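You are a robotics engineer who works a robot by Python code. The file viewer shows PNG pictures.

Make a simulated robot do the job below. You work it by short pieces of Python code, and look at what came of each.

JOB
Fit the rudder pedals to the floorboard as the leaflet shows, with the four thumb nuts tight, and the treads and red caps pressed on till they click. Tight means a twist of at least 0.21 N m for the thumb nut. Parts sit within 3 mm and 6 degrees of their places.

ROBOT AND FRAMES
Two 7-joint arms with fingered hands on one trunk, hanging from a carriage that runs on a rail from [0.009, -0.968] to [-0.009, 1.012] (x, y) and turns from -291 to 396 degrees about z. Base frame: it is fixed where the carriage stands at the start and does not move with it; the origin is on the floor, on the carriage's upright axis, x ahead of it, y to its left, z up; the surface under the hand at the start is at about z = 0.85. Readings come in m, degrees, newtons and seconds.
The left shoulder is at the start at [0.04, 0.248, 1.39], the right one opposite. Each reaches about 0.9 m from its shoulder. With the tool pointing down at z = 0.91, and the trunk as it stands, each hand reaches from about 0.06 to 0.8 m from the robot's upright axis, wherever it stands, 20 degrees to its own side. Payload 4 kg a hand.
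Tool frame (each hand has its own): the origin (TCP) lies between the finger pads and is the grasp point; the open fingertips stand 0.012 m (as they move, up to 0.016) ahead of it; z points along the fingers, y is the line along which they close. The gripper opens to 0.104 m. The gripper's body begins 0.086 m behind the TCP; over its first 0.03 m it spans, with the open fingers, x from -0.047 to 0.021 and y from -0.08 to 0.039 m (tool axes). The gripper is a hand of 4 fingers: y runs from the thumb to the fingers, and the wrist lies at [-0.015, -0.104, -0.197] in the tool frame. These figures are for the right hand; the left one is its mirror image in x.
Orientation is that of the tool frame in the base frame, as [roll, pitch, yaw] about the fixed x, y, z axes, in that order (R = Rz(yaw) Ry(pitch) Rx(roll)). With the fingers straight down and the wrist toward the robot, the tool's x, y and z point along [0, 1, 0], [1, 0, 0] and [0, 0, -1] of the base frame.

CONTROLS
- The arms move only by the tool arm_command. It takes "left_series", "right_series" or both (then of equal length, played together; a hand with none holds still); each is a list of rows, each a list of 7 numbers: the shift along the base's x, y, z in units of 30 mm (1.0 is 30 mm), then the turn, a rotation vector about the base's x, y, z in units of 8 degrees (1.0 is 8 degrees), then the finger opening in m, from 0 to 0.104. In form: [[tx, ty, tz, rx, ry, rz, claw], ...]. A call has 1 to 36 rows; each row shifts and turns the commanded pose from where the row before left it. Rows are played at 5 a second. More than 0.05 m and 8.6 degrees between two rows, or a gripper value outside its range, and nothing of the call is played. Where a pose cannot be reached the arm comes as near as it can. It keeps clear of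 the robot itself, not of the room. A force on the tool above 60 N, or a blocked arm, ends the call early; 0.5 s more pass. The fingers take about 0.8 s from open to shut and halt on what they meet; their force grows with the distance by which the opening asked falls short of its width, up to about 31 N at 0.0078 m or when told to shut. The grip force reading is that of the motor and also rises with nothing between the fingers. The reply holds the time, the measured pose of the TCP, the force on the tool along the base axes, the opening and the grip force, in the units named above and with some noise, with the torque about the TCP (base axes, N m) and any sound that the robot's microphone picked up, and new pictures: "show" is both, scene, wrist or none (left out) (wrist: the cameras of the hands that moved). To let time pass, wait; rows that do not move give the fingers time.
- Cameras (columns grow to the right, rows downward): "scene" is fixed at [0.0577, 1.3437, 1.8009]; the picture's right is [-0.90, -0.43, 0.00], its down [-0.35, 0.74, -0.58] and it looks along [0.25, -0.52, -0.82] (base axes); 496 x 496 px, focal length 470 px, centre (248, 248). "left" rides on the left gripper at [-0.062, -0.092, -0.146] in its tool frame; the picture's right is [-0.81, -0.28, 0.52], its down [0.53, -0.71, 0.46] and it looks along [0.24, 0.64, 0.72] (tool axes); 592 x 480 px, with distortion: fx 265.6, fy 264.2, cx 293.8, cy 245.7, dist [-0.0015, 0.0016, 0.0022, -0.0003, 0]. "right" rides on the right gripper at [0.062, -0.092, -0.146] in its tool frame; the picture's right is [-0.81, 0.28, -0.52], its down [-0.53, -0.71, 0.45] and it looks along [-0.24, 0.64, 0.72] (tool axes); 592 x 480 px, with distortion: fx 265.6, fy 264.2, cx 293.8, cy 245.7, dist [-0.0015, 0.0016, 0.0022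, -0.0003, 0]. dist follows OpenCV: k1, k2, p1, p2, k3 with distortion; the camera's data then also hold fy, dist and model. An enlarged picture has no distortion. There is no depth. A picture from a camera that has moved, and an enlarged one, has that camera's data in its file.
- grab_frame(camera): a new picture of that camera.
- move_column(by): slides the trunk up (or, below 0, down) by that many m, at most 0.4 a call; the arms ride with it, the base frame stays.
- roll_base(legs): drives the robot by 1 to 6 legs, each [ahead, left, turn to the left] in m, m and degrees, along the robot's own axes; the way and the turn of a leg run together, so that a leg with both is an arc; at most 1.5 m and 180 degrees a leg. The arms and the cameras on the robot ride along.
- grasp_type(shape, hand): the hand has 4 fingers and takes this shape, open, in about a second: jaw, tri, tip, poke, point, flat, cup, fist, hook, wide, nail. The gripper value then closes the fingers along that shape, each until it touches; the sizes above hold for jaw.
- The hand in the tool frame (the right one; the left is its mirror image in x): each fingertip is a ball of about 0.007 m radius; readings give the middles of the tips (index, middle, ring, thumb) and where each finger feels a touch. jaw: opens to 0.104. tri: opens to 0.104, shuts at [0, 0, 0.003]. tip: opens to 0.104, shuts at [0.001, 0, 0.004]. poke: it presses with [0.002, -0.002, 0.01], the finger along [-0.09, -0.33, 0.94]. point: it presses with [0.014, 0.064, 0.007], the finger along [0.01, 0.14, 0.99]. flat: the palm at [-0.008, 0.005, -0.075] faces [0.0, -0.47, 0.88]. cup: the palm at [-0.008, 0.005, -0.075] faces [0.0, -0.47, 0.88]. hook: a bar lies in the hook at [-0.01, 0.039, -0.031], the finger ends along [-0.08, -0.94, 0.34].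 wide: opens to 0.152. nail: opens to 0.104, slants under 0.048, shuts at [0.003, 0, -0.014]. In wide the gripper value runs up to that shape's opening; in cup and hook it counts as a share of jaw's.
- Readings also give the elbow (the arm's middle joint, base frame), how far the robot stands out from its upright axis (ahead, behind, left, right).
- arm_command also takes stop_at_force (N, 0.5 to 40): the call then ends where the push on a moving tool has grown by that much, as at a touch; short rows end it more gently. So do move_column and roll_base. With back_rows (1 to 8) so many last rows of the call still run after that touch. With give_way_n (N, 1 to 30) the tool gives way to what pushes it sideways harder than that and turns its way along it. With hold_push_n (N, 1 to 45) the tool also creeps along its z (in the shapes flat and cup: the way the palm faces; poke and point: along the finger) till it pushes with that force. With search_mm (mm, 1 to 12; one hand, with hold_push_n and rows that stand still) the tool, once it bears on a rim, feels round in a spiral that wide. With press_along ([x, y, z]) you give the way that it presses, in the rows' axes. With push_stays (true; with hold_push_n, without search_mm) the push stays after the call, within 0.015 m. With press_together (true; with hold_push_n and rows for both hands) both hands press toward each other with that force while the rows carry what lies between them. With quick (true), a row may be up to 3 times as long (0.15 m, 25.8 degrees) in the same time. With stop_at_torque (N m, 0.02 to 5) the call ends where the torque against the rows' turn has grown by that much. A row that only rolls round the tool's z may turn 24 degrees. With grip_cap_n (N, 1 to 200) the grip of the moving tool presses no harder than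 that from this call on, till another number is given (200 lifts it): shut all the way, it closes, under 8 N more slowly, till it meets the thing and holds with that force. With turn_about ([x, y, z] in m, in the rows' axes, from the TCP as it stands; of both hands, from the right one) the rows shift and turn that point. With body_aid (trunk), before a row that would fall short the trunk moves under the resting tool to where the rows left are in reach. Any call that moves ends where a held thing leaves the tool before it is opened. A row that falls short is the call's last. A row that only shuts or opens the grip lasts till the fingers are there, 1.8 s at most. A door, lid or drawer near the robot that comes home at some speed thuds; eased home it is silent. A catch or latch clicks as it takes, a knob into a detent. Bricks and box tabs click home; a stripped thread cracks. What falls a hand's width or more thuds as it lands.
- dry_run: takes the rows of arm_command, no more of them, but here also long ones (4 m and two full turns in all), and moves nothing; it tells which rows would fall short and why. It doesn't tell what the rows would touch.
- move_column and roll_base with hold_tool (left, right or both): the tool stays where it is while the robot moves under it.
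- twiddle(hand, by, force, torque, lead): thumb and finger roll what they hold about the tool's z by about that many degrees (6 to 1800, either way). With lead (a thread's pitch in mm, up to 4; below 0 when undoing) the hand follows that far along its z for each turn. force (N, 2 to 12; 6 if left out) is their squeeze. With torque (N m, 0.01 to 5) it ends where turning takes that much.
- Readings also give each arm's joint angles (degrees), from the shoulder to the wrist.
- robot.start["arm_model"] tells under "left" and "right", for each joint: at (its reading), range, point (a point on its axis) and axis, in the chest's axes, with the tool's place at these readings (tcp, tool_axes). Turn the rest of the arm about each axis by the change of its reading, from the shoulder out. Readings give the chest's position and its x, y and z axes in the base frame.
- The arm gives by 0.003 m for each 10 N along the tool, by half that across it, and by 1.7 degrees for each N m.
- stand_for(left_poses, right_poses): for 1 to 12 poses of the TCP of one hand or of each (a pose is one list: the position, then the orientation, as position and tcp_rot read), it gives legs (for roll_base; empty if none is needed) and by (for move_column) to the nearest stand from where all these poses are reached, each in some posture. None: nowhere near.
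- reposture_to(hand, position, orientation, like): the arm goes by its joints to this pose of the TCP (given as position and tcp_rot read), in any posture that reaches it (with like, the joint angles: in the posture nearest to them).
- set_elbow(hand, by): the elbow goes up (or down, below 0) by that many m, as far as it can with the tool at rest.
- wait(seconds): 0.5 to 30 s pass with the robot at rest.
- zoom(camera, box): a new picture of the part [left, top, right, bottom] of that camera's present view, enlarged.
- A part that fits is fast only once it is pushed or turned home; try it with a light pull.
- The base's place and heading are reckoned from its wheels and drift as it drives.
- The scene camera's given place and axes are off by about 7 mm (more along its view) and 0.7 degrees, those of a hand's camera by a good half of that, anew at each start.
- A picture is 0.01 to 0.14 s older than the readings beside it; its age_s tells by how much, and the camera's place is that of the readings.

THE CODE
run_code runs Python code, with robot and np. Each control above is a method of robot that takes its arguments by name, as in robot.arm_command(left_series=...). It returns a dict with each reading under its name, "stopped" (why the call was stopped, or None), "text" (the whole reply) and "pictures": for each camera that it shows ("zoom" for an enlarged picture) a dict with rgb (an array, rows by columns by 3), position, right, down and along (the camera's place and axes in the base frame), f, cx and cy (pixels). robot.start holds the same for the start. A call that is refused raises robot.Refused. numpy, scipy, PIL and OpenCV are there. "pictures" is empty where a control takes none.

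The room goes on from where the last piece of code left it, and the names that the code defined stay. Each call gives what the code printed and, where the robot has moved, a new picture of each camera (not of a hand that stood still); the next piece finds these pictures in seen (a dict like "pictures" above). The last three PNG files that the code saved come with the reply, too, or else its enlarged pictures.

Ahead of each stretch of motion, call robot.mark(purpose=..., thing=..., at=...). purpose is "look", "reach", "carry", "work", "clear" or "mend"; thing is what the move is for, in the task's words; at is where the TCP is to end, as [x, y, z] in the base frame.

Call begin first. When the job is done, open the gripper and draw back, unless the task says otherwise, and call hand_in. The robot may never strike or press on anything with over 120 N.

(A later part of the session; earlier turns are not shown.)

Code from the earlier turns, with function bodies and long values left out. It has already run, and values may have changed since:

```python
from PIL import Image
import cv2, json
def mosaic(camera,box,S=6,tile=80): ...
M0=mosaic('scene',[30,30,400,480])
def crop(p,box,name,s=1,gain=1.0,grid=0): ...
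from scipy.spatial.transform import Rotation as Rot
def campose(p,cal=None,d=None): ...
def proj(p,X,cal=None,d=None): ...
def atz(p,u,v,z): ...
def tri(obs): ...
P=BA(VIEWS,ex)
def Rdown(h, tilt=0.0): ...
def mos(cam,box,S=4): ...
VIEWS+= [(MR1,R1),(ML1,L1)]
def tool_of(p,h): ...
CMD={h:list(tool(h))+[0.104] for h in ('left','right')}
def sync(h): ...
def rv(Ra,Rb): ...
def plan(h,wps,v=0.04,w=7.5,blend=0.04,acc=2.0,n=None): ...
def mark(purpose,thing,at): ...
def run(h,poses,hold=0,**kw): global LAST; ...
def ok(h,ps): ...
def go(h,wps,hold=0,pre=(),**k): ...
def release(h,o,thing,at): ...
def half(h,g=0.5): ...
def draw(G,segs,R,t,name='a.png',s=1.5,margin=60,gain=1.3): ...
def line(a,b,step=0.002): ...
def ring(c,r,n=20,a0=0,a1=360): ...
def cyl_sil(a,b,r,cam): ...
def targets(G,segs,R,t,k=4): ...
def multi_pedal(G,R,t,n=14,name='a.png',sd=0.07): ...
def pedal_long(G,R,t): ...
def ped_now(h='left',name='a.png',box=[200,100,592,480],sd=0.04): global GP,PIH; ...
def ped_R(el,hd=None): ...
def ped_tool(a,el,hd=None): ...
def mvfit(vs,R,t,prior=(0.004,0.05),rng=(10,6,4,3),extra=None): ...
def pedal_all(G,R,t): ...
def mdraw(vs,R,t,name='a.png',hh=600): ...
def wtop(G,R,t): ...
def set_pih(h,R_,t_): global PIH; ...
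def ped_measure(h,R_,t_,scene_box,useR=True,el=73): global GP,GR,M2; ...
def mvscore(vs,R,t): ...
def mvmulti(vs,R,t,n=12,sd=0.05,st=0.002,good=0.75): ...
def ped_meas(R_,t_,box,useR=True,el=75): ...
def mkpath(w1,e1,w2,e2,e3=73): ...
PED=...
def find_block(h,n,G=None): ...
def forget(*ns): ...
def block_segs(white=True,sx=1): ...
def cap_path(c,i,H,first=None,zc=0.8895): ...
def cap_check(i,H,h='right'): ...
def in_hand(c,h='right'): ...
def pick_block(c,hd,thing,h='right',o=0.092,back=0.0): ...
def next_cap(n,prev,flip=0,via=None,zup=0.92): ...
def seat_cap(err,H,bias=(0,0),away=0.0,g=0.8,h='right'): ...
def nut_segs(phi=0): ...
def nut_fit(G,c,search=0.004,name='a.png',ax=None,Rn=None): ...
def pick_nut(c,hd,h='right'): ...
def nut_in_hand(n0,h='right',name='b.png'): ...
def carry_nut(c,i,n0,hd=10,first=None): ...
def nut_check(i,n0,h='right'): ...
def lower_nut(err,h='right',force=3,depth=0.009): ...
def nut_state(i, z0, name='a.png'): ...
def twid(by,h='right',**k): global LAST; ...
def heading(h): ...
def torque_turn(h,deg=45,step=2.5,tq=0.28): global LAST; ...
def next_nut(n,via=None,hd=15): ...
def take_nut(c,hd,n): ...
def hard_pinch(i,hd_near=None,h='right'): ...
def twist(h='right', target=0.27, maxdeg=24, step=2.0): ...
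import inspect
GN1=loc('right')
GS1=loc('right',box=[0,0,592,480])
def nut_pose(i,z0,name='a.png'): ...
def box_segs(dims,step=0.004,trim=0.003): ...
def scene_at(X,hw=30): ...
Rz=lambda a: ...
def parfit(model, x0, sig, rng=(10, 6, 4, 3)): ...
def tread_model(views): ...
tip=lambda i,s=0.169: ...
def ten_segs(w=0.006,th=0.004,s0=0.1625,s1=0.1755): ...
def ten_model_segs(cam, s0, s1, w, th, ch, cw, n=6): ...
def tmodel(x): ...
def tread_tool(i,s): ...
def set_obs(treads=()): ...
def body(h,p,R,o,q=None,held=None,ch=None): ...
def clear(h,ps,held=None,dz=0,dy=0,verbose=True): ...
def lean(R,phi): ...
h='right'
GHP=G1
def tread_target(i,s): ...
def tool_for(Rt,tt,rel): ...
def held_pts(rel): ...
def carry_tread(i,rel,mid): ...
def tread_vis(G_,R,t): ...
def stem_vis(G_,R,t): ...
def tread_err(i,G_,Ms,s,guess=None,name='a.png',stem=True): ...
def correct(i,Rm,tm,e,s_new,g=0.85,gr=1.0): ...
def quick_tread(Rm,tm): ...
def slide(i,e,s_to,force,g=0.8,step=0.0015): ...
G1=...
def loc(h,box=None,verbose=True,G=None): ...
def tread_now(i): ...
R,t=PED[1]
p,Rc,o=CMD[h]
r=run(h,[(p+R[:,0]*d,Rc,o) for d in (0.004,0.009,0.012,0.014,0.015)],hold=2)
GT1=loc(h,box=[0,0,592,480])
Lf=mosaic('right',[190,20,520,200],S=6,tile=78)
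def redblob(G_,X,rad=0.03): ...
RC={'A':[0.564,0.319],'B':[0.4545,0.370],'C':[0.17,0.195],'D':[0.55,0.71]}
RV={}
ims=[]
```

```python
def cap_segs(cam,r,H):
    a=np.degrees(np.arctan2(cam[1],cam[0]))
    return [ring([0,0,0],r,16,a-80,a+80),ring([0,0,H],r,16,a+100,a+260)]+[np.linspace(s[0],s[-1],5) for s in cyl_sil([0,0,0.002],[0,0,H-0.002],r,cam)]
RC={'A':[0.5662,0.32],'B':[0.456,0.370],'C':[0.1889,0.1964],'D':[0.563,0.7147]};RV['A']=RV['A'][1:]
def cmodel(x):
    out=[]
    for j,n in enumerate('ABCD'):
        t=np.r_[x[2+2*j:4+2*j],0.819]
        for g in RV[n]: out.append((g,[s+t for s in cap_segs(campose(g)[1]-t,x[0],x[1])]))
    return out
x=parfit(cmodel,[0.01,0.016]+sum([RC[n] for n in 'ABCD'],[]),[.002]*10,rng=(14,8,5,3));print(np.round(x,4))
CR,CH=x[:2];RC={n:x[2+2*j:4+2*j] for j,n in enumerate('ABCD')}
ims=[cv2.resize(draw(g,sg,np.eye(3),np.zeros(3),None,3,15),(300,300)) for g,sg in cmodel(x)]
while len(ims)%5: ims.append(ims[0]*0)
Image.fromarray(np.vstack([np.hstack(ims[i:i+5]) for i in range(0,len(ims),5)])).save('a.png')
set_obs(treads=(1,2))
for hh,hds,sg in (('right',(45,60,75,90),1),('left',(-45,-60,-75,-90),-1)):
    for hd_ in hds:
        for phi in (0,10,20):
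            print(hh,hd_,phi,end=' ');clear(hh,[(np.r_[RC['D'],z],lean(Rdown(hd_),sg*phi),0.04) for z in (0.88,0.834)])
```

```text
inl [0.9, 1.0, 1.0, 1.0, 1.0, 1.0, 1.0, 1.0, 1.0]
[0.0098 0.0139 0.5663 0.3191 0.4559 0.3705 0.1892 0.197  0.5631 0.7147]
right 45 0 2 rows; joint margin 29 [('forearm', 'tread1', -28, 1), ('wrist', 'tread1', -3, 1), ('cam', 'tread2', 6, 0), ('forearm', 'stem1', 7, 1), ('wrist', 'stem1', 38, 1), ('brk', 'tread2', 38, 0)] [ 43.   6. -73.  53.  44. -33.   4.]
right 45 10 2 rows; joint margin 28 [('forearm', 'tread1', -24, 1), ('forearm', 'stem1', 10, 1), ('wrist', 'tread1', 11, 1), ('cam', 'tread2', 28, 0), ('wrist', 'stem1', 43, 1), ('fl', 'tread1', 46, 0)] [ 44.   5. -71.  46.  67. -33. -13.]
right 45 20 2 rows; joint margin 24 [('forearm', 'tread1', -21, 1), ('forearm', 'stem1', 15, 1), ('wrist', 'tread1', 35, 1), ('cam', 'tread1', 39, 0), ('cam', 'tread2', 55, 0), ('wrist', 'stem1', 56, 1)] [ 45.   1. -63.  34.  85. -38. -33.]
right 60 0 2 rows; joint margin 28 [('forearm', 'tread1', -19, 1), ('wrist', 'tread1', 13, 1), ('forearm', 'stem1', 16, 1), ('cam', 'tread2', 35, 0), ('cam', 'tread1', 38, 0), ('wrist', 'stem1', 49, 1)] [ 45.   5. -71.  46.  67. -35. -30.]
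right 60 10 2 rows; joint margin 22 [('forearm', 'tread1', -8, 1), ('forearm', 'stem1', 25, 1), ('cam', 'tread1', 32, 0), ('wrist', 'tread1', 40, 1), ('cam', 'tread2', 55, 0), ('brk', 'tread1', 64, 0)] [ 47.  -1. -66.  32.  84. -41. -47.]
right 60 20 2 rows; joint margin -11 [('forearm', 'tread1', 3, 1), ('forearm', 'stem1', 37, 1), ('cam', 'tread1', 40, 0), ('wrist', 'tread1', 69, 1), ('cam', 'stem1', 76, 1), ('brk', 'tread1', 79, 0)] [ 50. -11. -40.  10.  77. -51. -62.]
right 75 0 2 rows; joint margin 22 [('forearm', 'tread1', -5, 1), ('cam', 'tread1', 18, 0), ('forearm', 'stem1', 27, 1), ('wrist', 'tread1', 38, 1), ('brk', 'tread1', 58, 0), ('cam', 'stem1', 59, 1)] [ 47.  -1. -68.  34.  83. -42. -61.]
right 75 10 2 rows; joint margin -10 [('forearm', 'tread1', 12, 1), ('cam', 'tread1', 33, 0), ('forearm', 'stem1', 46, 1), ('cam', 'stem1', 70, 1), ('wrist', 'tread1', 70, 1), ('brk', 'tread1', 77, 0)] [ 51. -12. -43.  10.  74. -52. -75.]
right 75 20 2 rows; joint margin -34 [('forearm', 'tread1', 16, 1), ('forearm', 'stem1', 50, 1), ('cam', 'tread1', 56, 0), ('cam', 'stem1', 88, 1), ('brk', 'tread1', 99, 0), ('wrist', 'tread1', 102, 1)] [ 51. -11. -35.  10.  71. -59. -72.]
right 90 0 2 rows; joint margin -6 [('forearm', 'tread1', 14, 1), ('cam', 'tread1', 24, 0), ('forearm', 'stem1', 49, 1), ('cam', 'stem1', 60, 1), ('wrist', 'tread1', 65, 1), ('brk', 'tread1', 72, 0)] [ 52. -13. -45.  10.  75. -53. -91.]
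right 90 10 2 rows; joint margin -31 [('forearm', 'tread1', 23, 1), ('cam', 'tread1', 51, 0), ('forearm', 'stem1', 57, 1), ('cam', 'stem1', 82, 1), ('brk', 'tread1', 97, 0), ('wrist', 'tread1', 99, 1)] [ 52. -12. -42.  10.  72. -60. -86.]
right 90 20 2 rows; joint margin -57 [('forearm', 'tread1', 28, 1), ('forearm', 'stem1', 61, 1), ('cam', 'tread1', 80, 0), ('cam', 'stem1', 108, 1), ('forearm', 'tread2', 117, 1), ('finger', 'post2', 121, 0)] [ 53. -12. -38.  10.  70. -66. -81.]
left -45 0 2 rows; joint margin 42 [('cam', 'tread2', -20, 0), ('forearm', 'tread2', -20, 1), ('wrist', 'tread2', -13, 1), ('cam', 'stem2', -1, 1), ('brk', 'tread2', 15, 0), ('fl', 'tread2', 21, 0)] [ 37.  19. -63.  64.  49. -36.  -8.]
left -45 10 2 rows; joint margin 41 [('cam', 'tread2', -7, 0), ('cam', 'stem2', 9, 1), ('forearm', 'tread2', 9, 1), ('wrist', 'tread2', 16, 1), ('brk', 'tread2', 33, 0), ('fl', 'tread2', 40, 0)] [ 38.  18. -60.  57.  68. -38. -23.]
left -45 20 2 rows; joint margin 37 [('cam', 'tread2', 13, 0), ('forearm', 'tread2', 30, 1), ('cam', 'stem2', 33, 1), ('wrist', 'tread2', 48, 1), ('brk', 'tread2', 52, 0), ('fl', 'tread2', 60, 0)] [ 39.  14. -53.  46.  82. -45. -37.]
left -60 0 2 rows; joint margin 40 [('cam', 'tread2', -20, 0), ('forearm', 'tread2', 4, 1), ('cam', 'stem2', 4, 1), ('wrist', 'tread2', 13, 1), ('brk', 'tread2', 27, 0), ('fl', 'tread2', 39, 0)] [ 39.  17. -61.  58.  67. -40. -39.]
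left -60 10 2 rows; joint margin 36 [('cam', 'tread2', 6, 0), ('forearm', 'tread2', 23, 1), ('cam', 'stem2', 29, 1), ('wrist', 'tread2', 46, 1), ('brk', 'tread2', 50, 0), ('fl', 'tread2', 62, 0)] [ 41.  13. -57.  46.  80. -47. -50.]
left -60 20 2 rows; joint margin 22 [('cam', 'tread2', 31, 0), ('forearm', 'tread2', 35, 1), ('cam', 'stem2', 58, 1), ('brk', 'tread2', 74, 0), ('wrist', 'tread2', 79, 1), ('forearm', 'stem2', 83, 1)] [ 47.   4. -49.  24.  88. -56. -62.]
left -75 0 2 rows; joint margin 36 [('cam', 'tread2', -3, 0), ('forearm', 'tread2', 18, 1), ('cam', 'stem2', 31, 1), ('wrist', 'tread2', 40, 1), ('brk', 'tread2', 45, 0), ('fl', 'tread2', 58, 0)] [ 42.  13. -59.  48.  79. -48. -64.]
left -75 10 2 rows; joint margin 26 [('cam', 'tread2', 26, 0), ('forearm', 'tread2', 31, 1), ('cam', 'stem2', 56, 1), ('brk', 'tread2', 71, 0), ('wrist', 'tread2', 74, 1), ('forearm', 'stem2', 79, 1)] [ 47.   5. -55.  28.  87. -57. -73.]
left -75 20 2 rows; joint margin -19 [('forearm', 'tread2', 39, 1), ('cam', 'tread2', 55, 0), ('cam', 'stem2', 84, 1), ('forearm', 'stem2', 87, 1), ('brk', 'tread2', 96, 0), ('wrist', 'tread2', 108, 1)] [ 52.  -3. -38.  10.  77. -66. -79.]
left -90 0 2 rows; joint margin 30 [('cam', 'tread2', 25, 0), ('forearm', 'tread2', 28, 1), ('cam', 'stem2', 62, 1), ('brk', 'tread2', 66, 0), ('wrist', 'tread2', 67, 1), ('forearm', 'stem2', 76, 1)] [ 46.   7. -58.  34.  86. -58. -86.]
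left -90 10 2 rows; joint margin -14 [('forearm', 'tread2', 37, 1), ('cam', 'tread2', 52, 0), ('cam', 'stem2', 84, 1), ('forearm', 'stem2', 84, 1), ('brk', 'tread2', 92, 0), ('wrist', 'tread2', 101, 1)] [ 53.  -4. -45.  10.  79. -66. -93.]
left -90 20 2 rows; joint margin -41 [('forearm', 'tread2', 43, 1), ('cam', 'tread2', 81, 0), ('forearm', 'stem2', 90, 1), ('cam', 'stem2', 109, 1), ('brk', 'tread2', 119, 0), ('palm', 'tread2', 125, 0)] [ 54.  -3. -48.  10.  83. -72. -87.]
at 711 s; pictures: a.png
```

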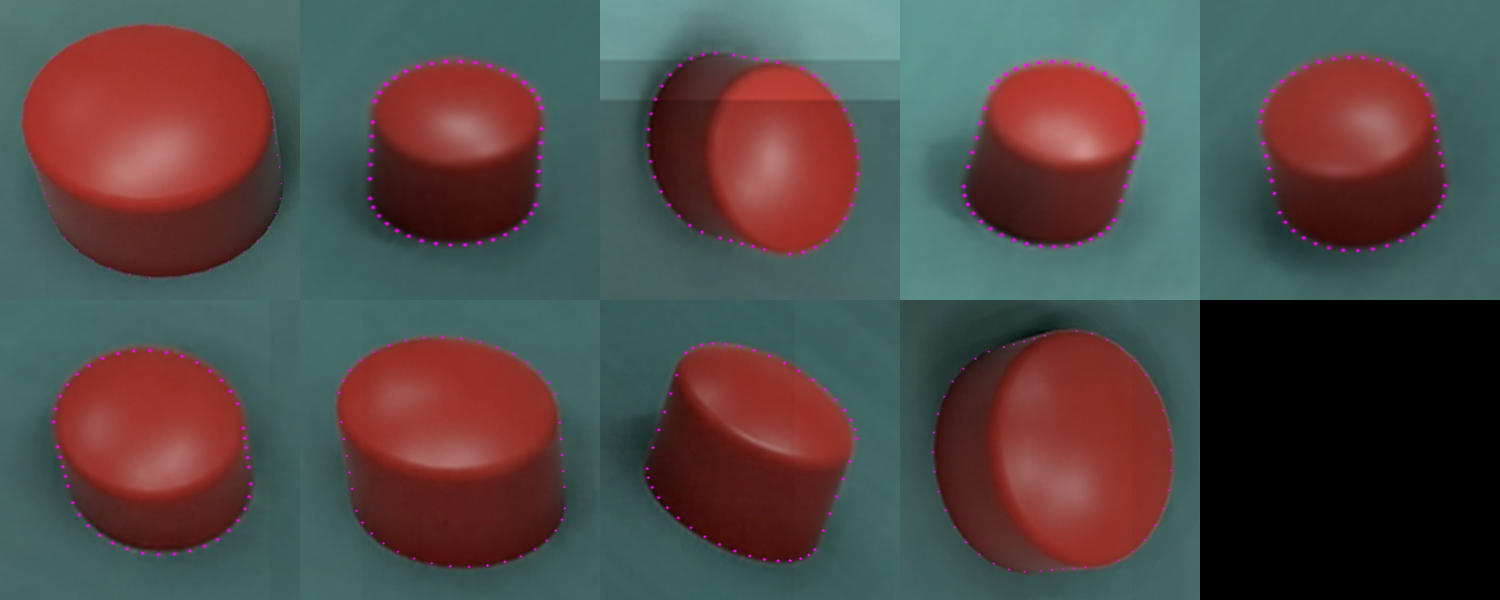

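```python
h='right';p,Rc,o_=CMD[h];CMD[h][2]=0.06
pB=np.r_[RC['B'],0.834]
wp=[(p+PED[1][0][:,0]*0.04,None,None),([0.465,0.47,1.06],Rdown(0,12),None),(pB+[0,0,0.11],Rdown(-10),0.05),(pB+[0,0,0.032],None,None)]
ps=plan(h,wp,blend=0.05);d=clear(h,ps[2:]);good=ok(h,ps);CMD[h][2]=o_
if d>0.008 and good:
    release(h,0.06,'tread',list(wp[0][0]));half(h,0.8);mark('reach','red cap',list(pB))
    r=go(h,wp,blend=0.05,hold=1);print(r['right_joint angles'])
GL=mos('left',[0,0,592,480]);crop(GL,[0,0,3000,3000],'a.png',0.6,1.2,100)
print({n:P[n] for n in P if n[0] in 'AhB'})
```

```text
9 rows; joint margin 24 [('thumb', 'tread1', 16, 0), ('finger', 'tread1', 32, 0), ('thumb', 'stem1', 60, 0), ('cam', 'tread1', 61, 8), ('knuck', 'tread1', 65, 0), ('finger', 'stem1', 70, 0)] [  8.  51. -45. 104.   7. -53.  67.]
t=713.1 right cmd=[0.4388 0.56   1.0285] cam-cmd=[-0.6  0.3 -0.5] read-cmd=[-1.6  0.5 -0.3] rerr=[ 0.2 -0.1  0.1] F=[-0.9, -0.6, -0.1] T=[0.01, 0.01, 0.01] open=0.0594 gf=0.1
   > right_mean force: [-0.27, 0.16, -1.36]
t=715.9 right cmd=[0.4559 0.3705 0.866 ] cam-cmd=[ 1.  -0.9 -0.2] read-cmd=[ 0.1 -0.7  0.2] rerr=[-0.1  0.1  0.3] F=[-0.6, 0.5, 0.0] T=[0.0, 0.02, -0.01] open=0.0497 gf=0.0
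[26.6, 58.5, -69.6, 104.2, 8.2, -51.8, 81.5]
{'A1': array([0.4446, 1.1786, 0.8325]), 'A2': array([0.3875, 1.0982, 0.8411]), 'A3': array([0.3068, 1.1554, 0.8326]), 'A4': array([0.3646, 1.2357, 0.8216]), 'B1': array([0.305 , 1.1732, 0.8304]), 'h1': array([0.4021, 1.1486, 0.8346]), 'h2': array([0.3502, 1.1856, 0.8288]), 'h3': array([0.2631, 1.1415, 0.8353])}
at 716 s; pictures: scene, right, a.png
```

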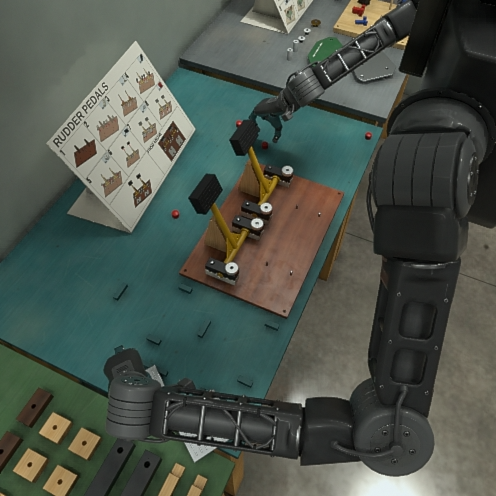

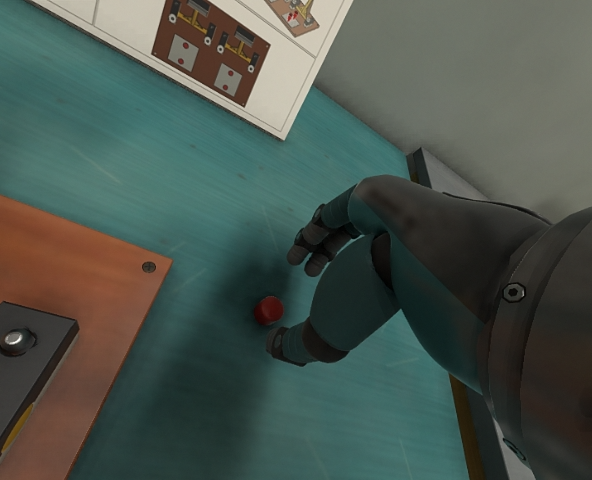

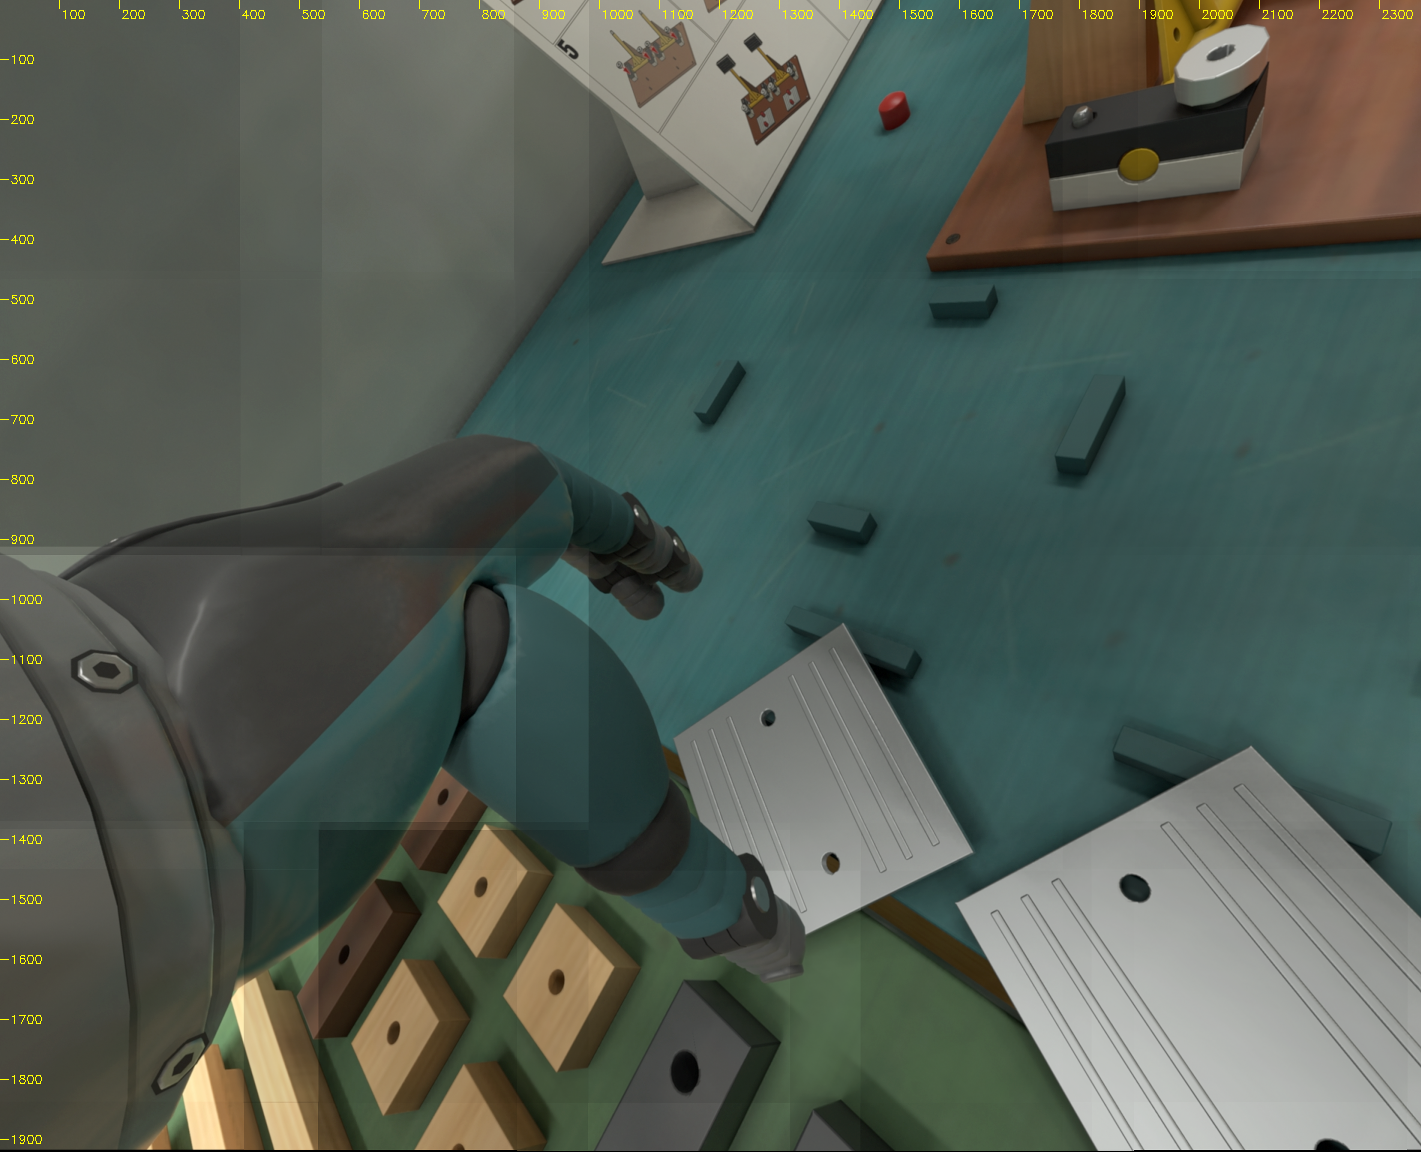

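```python
crop(GHP,[0,60,900,460],'a.png',2,1.3,100)
u=proj(M0,[0.30,1.16,0.83]);crop(M0,[u[0]-500,u[1]-330,u[0]+500,u[1]+380],'b.png',1.5,1.2,100)
print([ (p['cam'],np.round(p['position'],2),[n for n in o if n[0] in 'AhB']) for p,o in VIEWS if any(n[0] in 'AhB' for n in o)])
```

```text
[('scene', array([0.06, 1.34, 1.8 ]), ['h1', 'h2', 'h3', 'h4', 'A1', 'A2', 'A3', 'A4', 'B1']), ('left', array([0.3 , 1.04, 1.33]), ['h1', 'h2', 'h3', 'A1', 'A2', 'A3', 'A4', 'B1'])]
at 716 s; pictures: a.png, b.png
```

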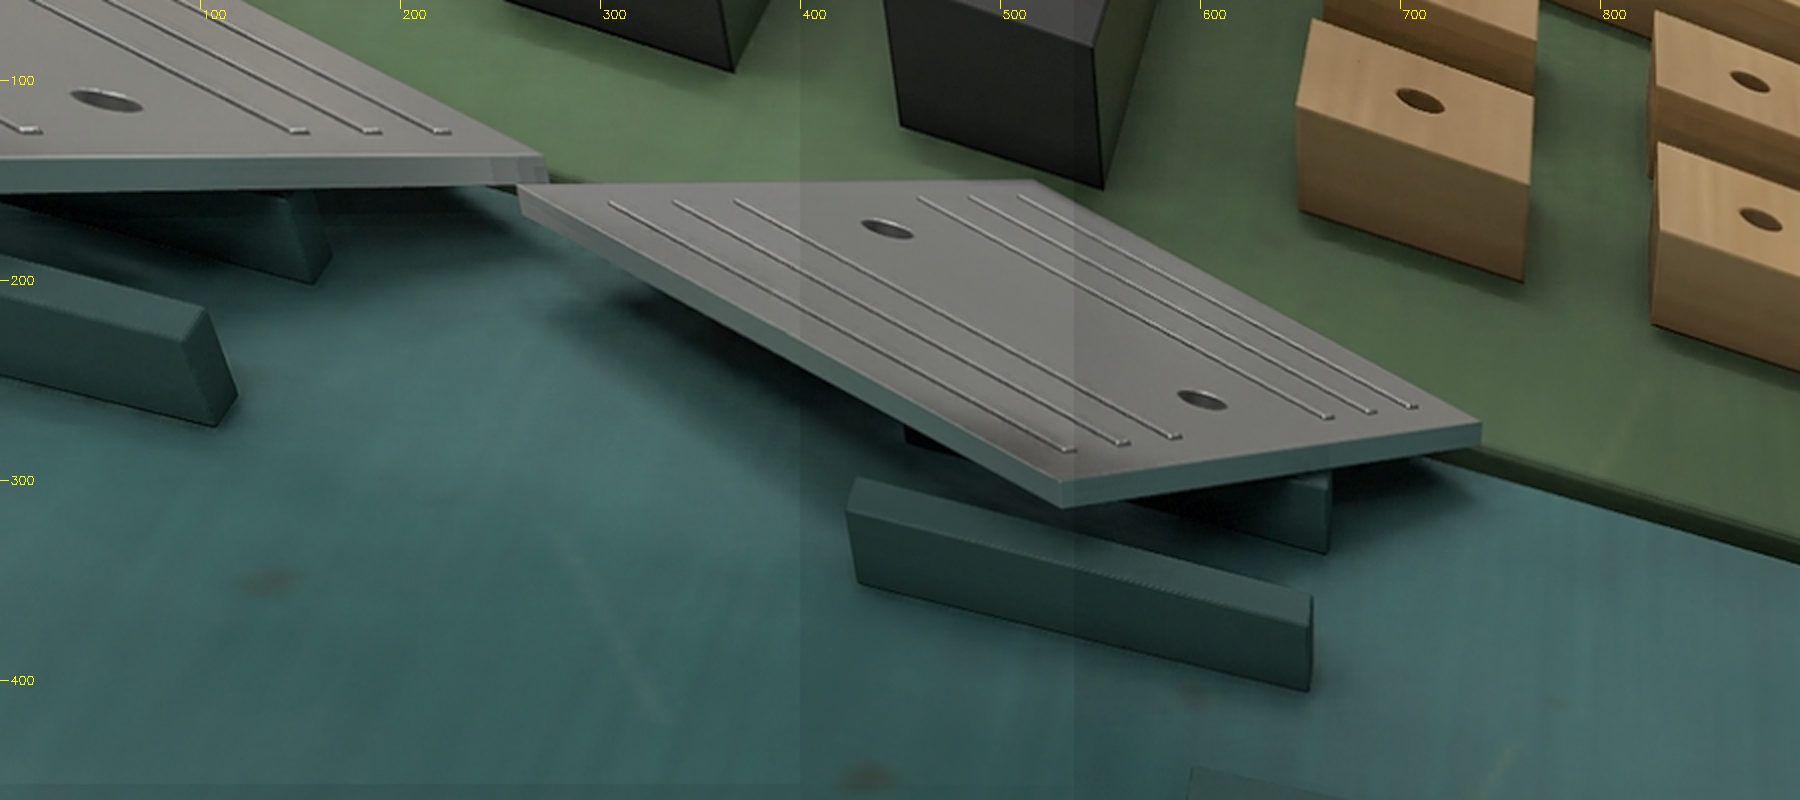

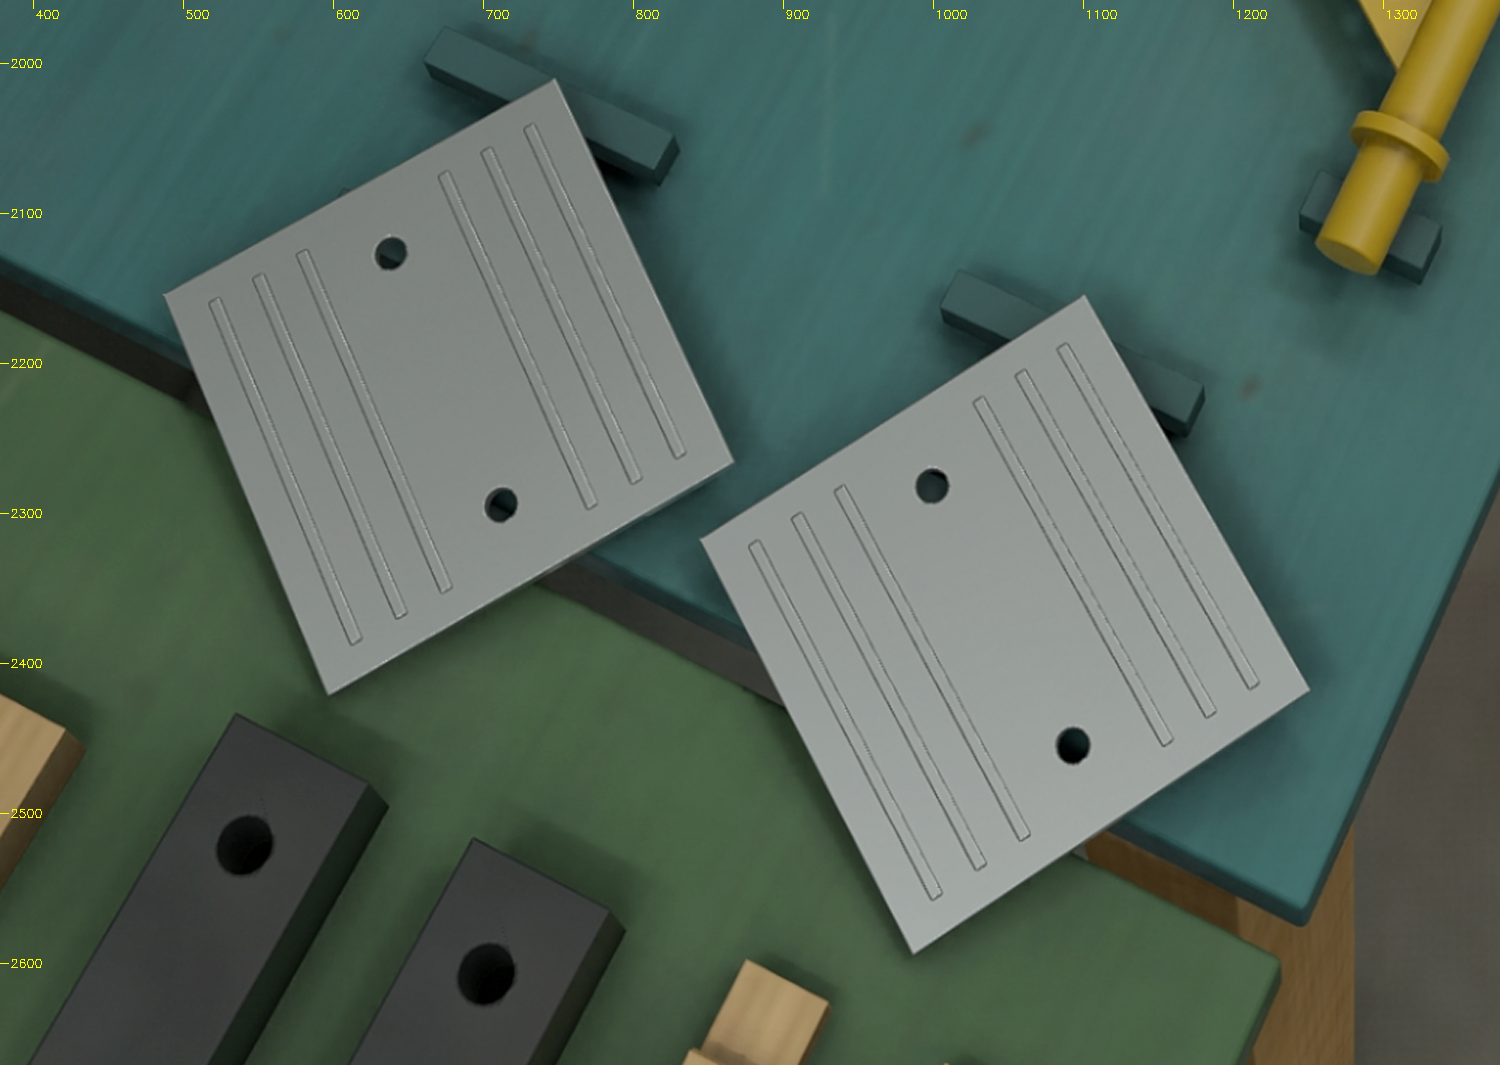

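```python
GL=loc('left',G=GL)
def plate_segs(cam,a=0.05,b=0.05,th=0.004,hs=0.032,hr=0.00385,step=0.005):
    # origin at the centre of the top face; x along the hole line
    S=[];C=np.array([[a,b,0],[a,-b,0],[-a,-b,0],[-a,b,0]]);n=int(0.09/step)
    for k in range(4):
        p,q=C[k],C[(k+1)%4];l=np.linspace(p*.95+q*.05,p*.05+q*.95,n);m=(p+q)/2;nr=m/np.linalg.norm(m);S.append(l)
        v=cam-m
        if v@nr>0.3*np.linalg.norm(v): S.append(l-[0,0,th])
    return S+[ring([k*hs,0,0],hr,16) for k in (1,-1)]
def kabsch(A,B):
    a,b=A.mean(0),B.mean(0);U,s,Vt=np.linalg.svd((B-b).T@(A-a));R=U@np.diag([1,1,np.linalg.det(U@Vt)])@Vt;return R,b-R@a
R1,t1=kabsch(np.array([[.05,.05,0],[.05,-.05,0],[-.05,-.05,0],[-.05,.05,0]]),np.array([P['A%d'%i] for i in (1,2,3,4)]))
C2=[np.array([380+u/1.5,1958+v/1.5]) for u,v in ((700,539),(1085,295),(1310,690),(913,954))]
u0=proj(M0,[0.30,1.16,0.83]);C2=[np.array([int(u0[0]-500)+u/1.5,int(u0[1]-330)+v/1.5]) for u,v in ((700,539),(1085,295),(1310,690),(913,954))]
R2,t2=kabsch(np.array([[.05,.05,0],[.05,-.05,0],[-.05,-.05,0],[-.05,.05,0]]),np.array([atz(M0,*u,z) for u,z in zip(C2,(0.8304,0.841,0.834,0.8235))]))
PL=[(R1,t1),(R2,t2)];PV=[M0,GL,GHP]
def pmodel(x):
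    out=[]
    for j in range(2):
        R0,t0=PL[j];R=Rot.from_rotvec(x[8+6*j:11+6*j]).as_matrix()@R0;t=t0+x[5+6*j:8+6*j]
        for k,g in enumerate(PV):
            g2=g
            if k: g2=dict(g);g2['d']=np.r_[g.get('d',np.zeros(6))[:3],g.get('d',np.zeros(6))[3:]+x[17+3*(k-1):20+3*(k-1)]]
            out.append((g2,[s@R.T+t for s in plate_segs((campose(g)[1]-t0)@R0,*x[:5])]))
    return out
for g in PV: targets(g,[line([0,0,0],[0,0,1],0.5)+[0.3,1.1,0]],np.eye(3),np.zeros(3))
x=parfit(pmodel,[0.05,0.05,0.004,0.032,0.00385]+[0]*18,[.001,.001,.001,.0005,.0003]+([.003]*3+[.04]*3)*2+[.003]*6,rng=(20,12,8,5,3));print(np.round(x*1000,2))
ims=[draw(g,sg,np.eye(3),np.zeros(3),None,1,30) for g,sg in pmodel(x)]
ims=[cv2.copyMakeBorder(cv2.resize(im,None,fx=min(600/im.shape[1],500/im.shape[0]),fy=min(600/im.shape[1],500/im.shape[0])),0,500,0,600,0)[:500,:600] for im in ims]
Image.fromarray(np.vstack([np.hstack(ims[:3]),np.hstack(ims[3:])])).save('a.png')
PDM=x[:5].copy();PL=[(Rot.from_rotvec(x[8+6*j:11+6*j]).as_matrix()@PL[j][0],PL[j][1]+x[5+6*j:8+6*j]) for j in range(2)];print(PL)
```

```text
too few landmarks ['T4']
inl [1.0, 0.88, 1.0, 1.0, 0.6, 0.59]
[ 49.98  50.04   3.88  32.02   3.64   0.22   0.18   0.21   1.49  21.49  -1.94   0.05   0.12   0.54 -23.    -4.15  -0.15   1.16   2.83  -0.68  -0.7   -0.49
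  -0.51]
[(array([[ 0.8138,  0.5811, -0.001 ],
       [-0.5756,  0.8063,  0.1359],
       [ 0.0798, -0.11  ,  0.9907]]), array([0.3761, 1.1671, 0.8321])), (array([[ 0.8375,  0.5464, -0.0046],
       [-0.5397,  0.8285,  0.1491],
       [ 0.0853, -0.1224,  0.9888]]), array([0.2363, 1.1588, 0.8328]))]
at 716 s; pictures: a.png
```

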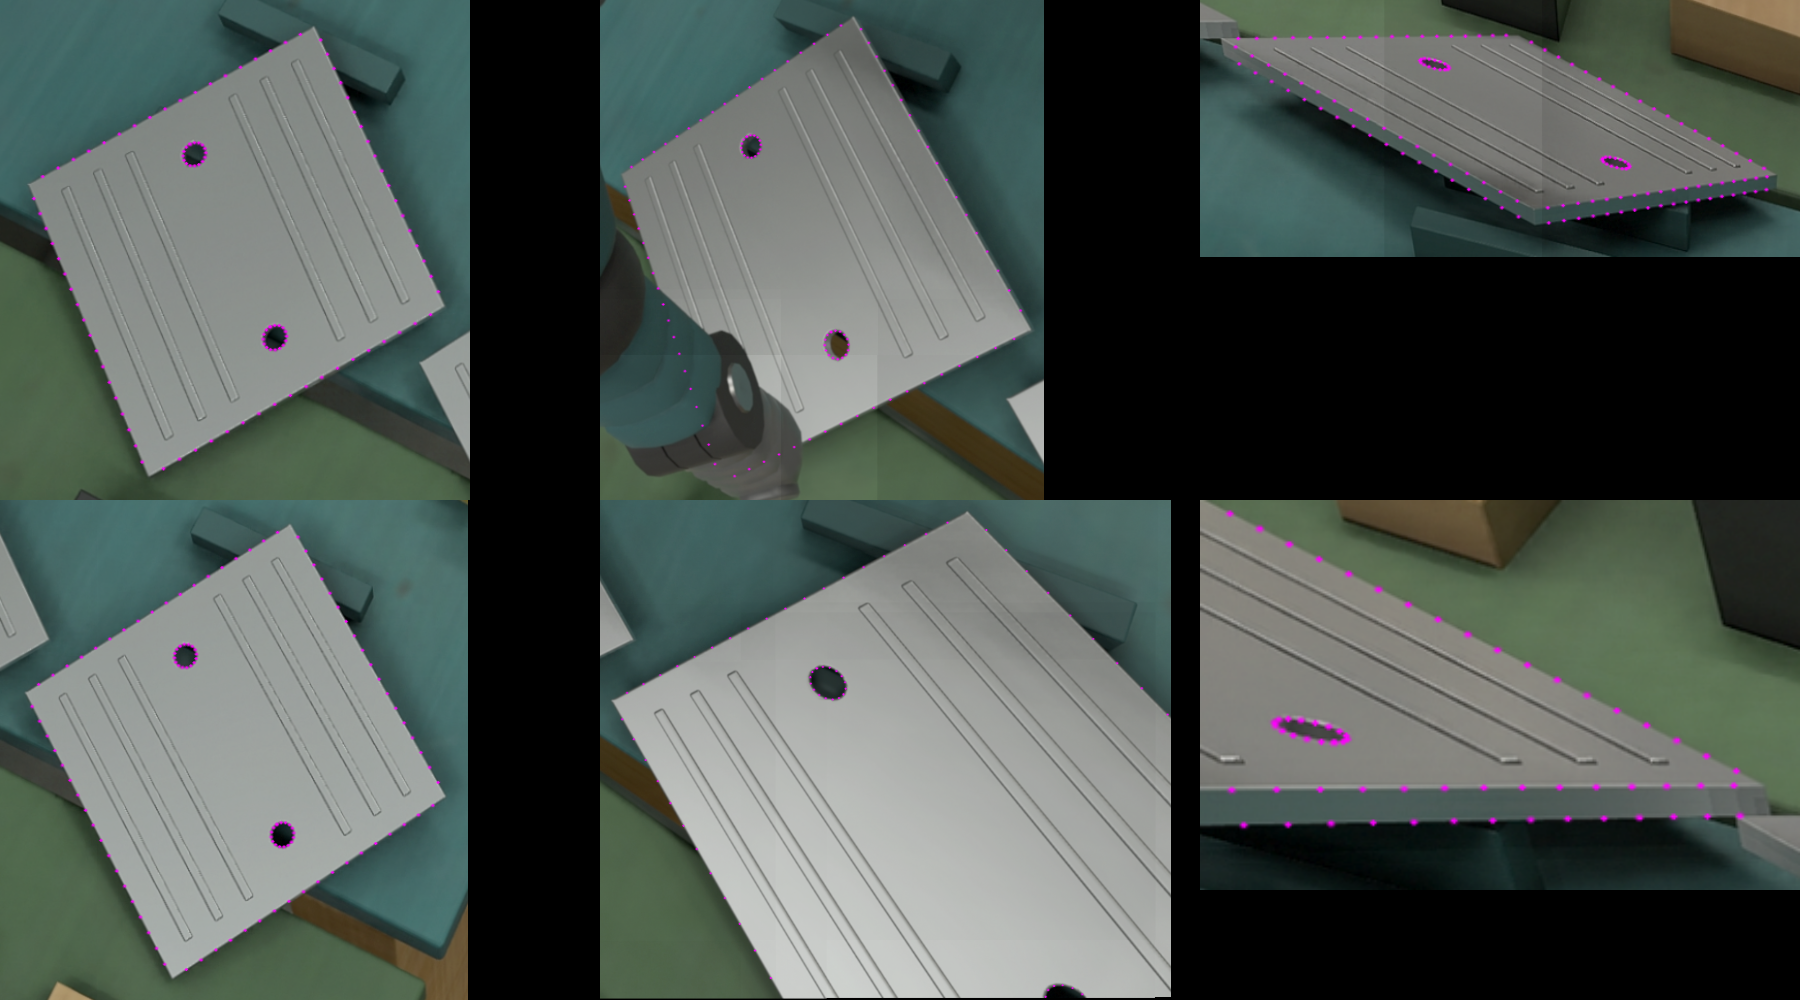

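```python
for j,pts in enumerate(([(665,336),(666,331)],[(156,201.5),(165.5,188)])):
    R,t=PL[j]
    for u in pts:
        X=atz(GHP,*u,0.819);print(j,'bar foot',X,'in plate',np.round((X+[0,0,0.011]-t)@R*1000,1))
print('table edge',atz(GHP,850,60+540/2,0.819),atz(GHP,740,60+470/2,0.819))
def m0(u,v): return np.array([int(u0[0]-500)+u/1.5,int(u0[1]-330)+v/1.5])
print('edge scene',[atz(M0,*m0(*q),0.819) for q in ((100,310),(660,592),(1200,872),(1300,922),(1450,590))])
print('bar1',[atz(M0,*m0(*q),0.831) for q in ((443,28),(425,62),(680,137),(660,170),(960,270),(941,307),(1205,385),(1187,422))])
print('green',tri([(M0,*m0(236,714)),(GL,686/0.6,981/0.6)]))
for j,q in enumerate((('q1','q2'),('q3','q4'))):
    c_=(P[q[0]]+P[q[1]])/2;print(P[q[0]],P[q[1]],np.linalg.norm(P[q[0]]-P[q[1]]))
    for dz in (0,0.06): clear('left',[(c_+[0,0,z],Rdown(0),0.11) for z in (0.06,0.0)],dz=dz)
    CM=CMD['left'];rows=[list((c_+[0,0,0.06]-CM[0])/0.03)+list(np.degrees(rv(CM[1],Rdown(0)))/8)+[0.09],[0,0,-2.05,0,0,0,0.09]]
    print(robot.dry_run(left_series=[[float(v) for v in r_] for r_ in rows])['text'])
```

```text
0 bar foot [0.4223 1.1413 0.819 ] in plate [52.4  6.3 -5.7]
0 bar foot [0.4224 1.1448 0.819 ] in plate [50.4  9.1 -5.2]
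1 bar foot [0.2815 1.1392 0.819 ] in plate [48.2  8.9 -5.9]
1 bar foot [0.2815 1.1484 0.819 ] in plate [43.2 16.4 -4.5]
table edge [0.4869 1.183  0.819 ] [0.4456 1.1852 0.819 ]
edge scene [array([0.4615, 1.1861, 0.819 ]), array([0.3104, 1.185 , 0.819 ]), array([0.1739, 1.1855, 0.819 ]), array([0.1498, 1.1852, 0.819 ]), array([0.1497, 1.1082, 0.819 ])]
bar1 [array([0.4221, 1.0962, 0.831 ]), array([0.4213, 1.1053, 0.831 ]), array([0.3569, 1.0951, 0.831 ]), array([0.357, 1.104, 0.831]), array([0.2818, 1.0946, 0.831 ]), array([0.2816, 1.1041, 0.831 ]), array([0.2184, 1.0939, 0.831 ]), array([0.2183, 1.1032, 0.831 ])]
green [0.3744 1.25   0.8415]
[0.2788 0.559  0.8448] [0.2148 0.5586 0.8448] 0.06402728861667621
2 rows; joint margin 25 [('finger', 'stem1', 34, 1), ('finger', 'nuts', 39, 1), ('knuck', 'nuts', 51, 1), ('finger', 'post1', 69, 0), ('knuck', 'stem1', 73, 1), ('palm', 'nuts', 81, 1)] [ -5.   3. -69.  95. -39. -77.  73.]
2 rows; joint margin 26 [('finger', 'stem1', 34, 1), ('finger', 'nuts', 39, 1), ('knuck', 'nuts', 51, 1), ('finger', 'post1', 69, 0), ('knuck', 'stem1', 73, 1), ('palm', 'nuts', 81, 1)] [ -1.   3. -72.  83. -38. -71.  82.]
every row is in reach
left fingertips at the last pose, as now bent (base frame): [[0.304, 0.549, 0.84], [0.304, 0.566, 0.839], [0.24, 0.583, 0.898], [0.19, 0.558, 0.841]]
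[0.2771 0.7592 0.8448] [0.2131 0.7586 0.8445] 0.06403456748018435
2 rows; joint margin 15 [('finger', 'stem2', 35, 1), ('finger', 'nuts', 39, 1), ('knuck', 'nuts', 51, 1), ('finger', 'post2', 70, 0), ('knuck', 'stem2', 74, 1), ('palm', 'nuts', 81, 1)] [-12.  36. -59. 119. -30. -68.  75.]
2 rows; joint margin 25 [('finger', 'stem2', 35, 1), ('finger', 'nuts', 39, 1), ('knuck', 'nuts', 51, 1), ('finger', 'post2', 70, 0), ('knuck', 'stem2', 74, 1), ('palm', 'nuts', 81, 1)] [-11.  33. -61. 107. -32. -61.  80.]
every row is in reach
left fingertips at the last pose, as now bent (base frame): [[0.302, 0.749, 0.84], [0.302, 0.766, 0.839], [0.238, 0.783, 0.898], [0.188, 0.758, 0.841]]
at 716 s; pictures: scene
```

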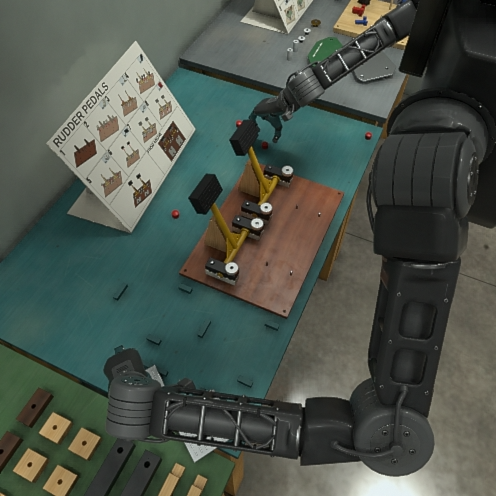

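```python
h='left'
def plate_tool(R,t,sy): return t+R@[0,sy,0.0005],np.array([R[:,1],R[:,0],-R[:,2]]).T
pp,Rp=plate_tool(*PL[0],-0.013);mark('reach','heel plate',list(pp))
r=robot.grasp_type(shape='wide',hand=h);LAST=r;sync(h);CMD[h][2]=r[h+'_opening'];print(r[h+'_fingertips'],r[h+'_opening'])
r=go(h,[(pp-Rp[:,2]*0.045,Rp,0.13),(pp-Rp[:,2]*0.02,Rp,0.122)],v=0.025,blend=0.02,hold=1);print(r[h+'_fingertips'],r['left_joint angles'])
def plate_vis(G_,R,t): return plate_segs((campose(G_)[1]-t)@R,*PDM)
G1=mos(h,[150,150,520,480]);Rm,tm=mvfit([(G1,plate_vis)],*PL[0],prior=(0.002,0.01),rng=(14,8,5,3));print((tm-PL[0][1])*1000,np.degrees(rv(PL[0][0],Rm)))
pose=tool_of(G1,h);print('plate in tool',np.round((tm-pose[0])@pose[1]*1000,1))
mdraw([(G1,plate_vis)],Rm,tm,'a.png',800)
```

```text
[[-0.0055, 0.0823, -0.0138], [0.0109, 0.0821, -0.0117], [0.0274, 0.0789, -0.0138], [-0.0002, -0.083, -0.0139]] 0.151
t=718.7 left cmd=[0.3685 1.1594 0.8539] cam-cmd=[-0.8 -0.1  0.8] read-cmd=[-1.1  0.4  1.1] rerr=[ 0.  -0.2  0. ] F=[0.5, -0.1, 0.3] T=[0.02, 0.0, 0.02] open=0.1234 gf=0.1
[[-0.0056, 0.0666, -0.0024], [0.0114, 0.0668, -0.0011], [0.0276, 0.0688, -0.0052], [-0.0002, -0.0688, -0.0042]] [-14.7, 33.1, 21.6, 78.1, 79.4, -66.4, -72.5]
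mvfit inl [0.73]
[ 0.0423 -0.5123  1.0776] [-0.2456  0.024  -0.0261]
plate in tool [13.1  0.9 20.3]
at 719 s; pictures: scene, left, a.png
```

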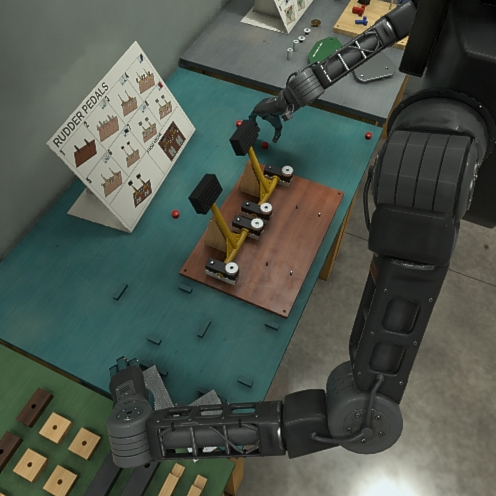

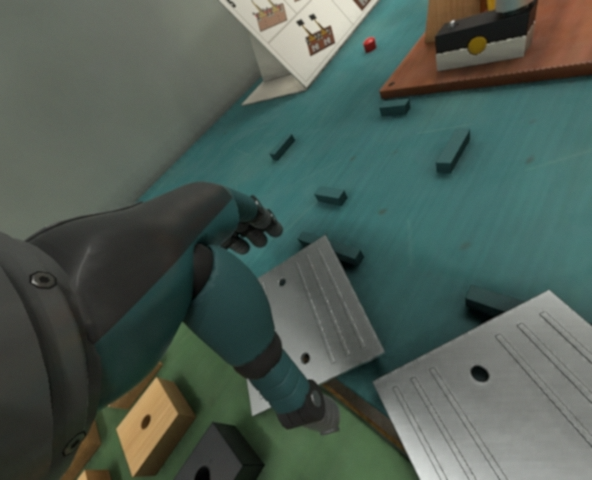

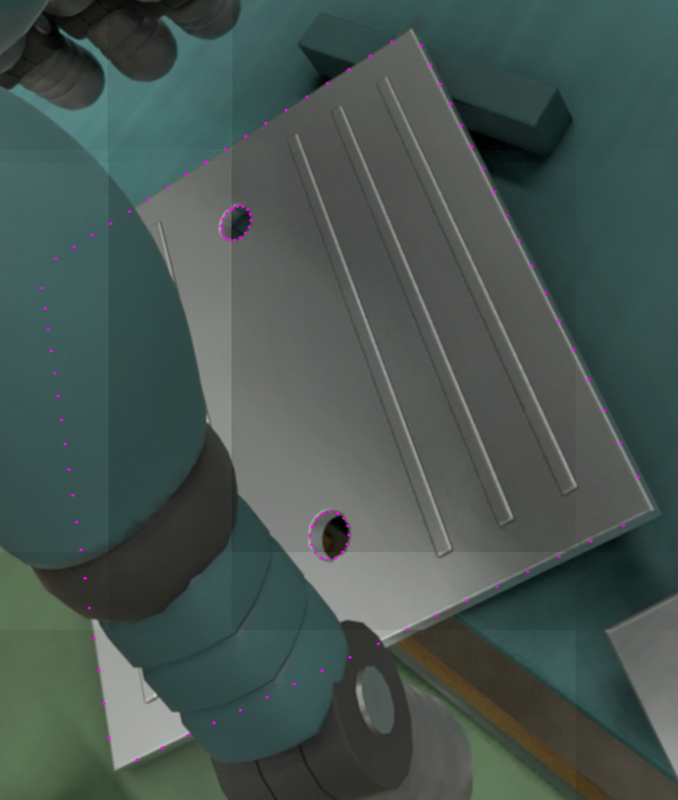

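```python
p,R,o=CMD[h];p1=p+R@[0,0.0007,0.0198]
r=go(h,[(p1,R,0.116)],v=0.01)
if not r['stopped'] and np.linalg.norm(r['left_force'])<3:
    r=run(h,[(p1,R,0.104),(p1,R,0.085),(p1,R,0.085),(p1,R,0.085)],grip_cap_n=14);print(r[h+'_fingertips'])
G2=mos(h,[150,150,520,480]);Rm,tm=mvfit([(G2,plate_vis)],*PL[0],prior=(0.002,0.02),rng=(14,8,5,3));print((tm-PL[0][1])*1000,np.degrees(rv(PL[0][0],Rm)))
pose=tool_of(G2,h);print('plate in tool',np.round((tm-pose[0])@pose[1]*1000,1));prel=(pose[1].T@Rm,pose[1].T@(tm-pose[0]))
mdraw([(G2,plate_vis)],Rm,tm,'a.png',800)
```

```text
t=719.9 left cmd=[0.3691 1.1564 0.8343] cam-cmd=[-0.3 -0.5 -0.8] read-cmd=[-0.2 -0.4  0.6] rerr=[ 0.  -0.2  0. ] F=[-0.4, -0.5, -0.5] T=[-0.01, -0.04, 0.01] open=0.1143 gf=0.1
t=721.6 left cmd=[0.3691 1.1564 0.8343] cam-cmd=[-1.1  1.6  1.1] read-cmd=[0.4 1.2 1.8] rerr=[ 0.2 -0.1  0.1] F=[-1.1, 0.4, 1.8] T=[0.07, 0.02, -0.04] open=0.0948 gf=13.6
   > left_mean force: [-0.36, -0.09, 0.9]
   > left_touch: [[-0.0052, 0.0488, 0.0], [0.0121, 0.0488, 0.0044], [0.0272, 0.0483, 0.0001], [0.0001, -0.0509, 0.0016]]
[[-0.0063, 0.0543, 0.0035], [0.0106, 0.0536, 0.005], [0.0277, 0.0543, 0.0001], [-0.0001, -0.0572, 0.0037]]
mvfit inl [0.7]
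[-1.2741  1.5002  1.2528] [-0.4419 -1.3696  0.4168]
plate in tool [12.8 -0.7  0.6]
at 722 s; pictures: scene, left, a.png
```

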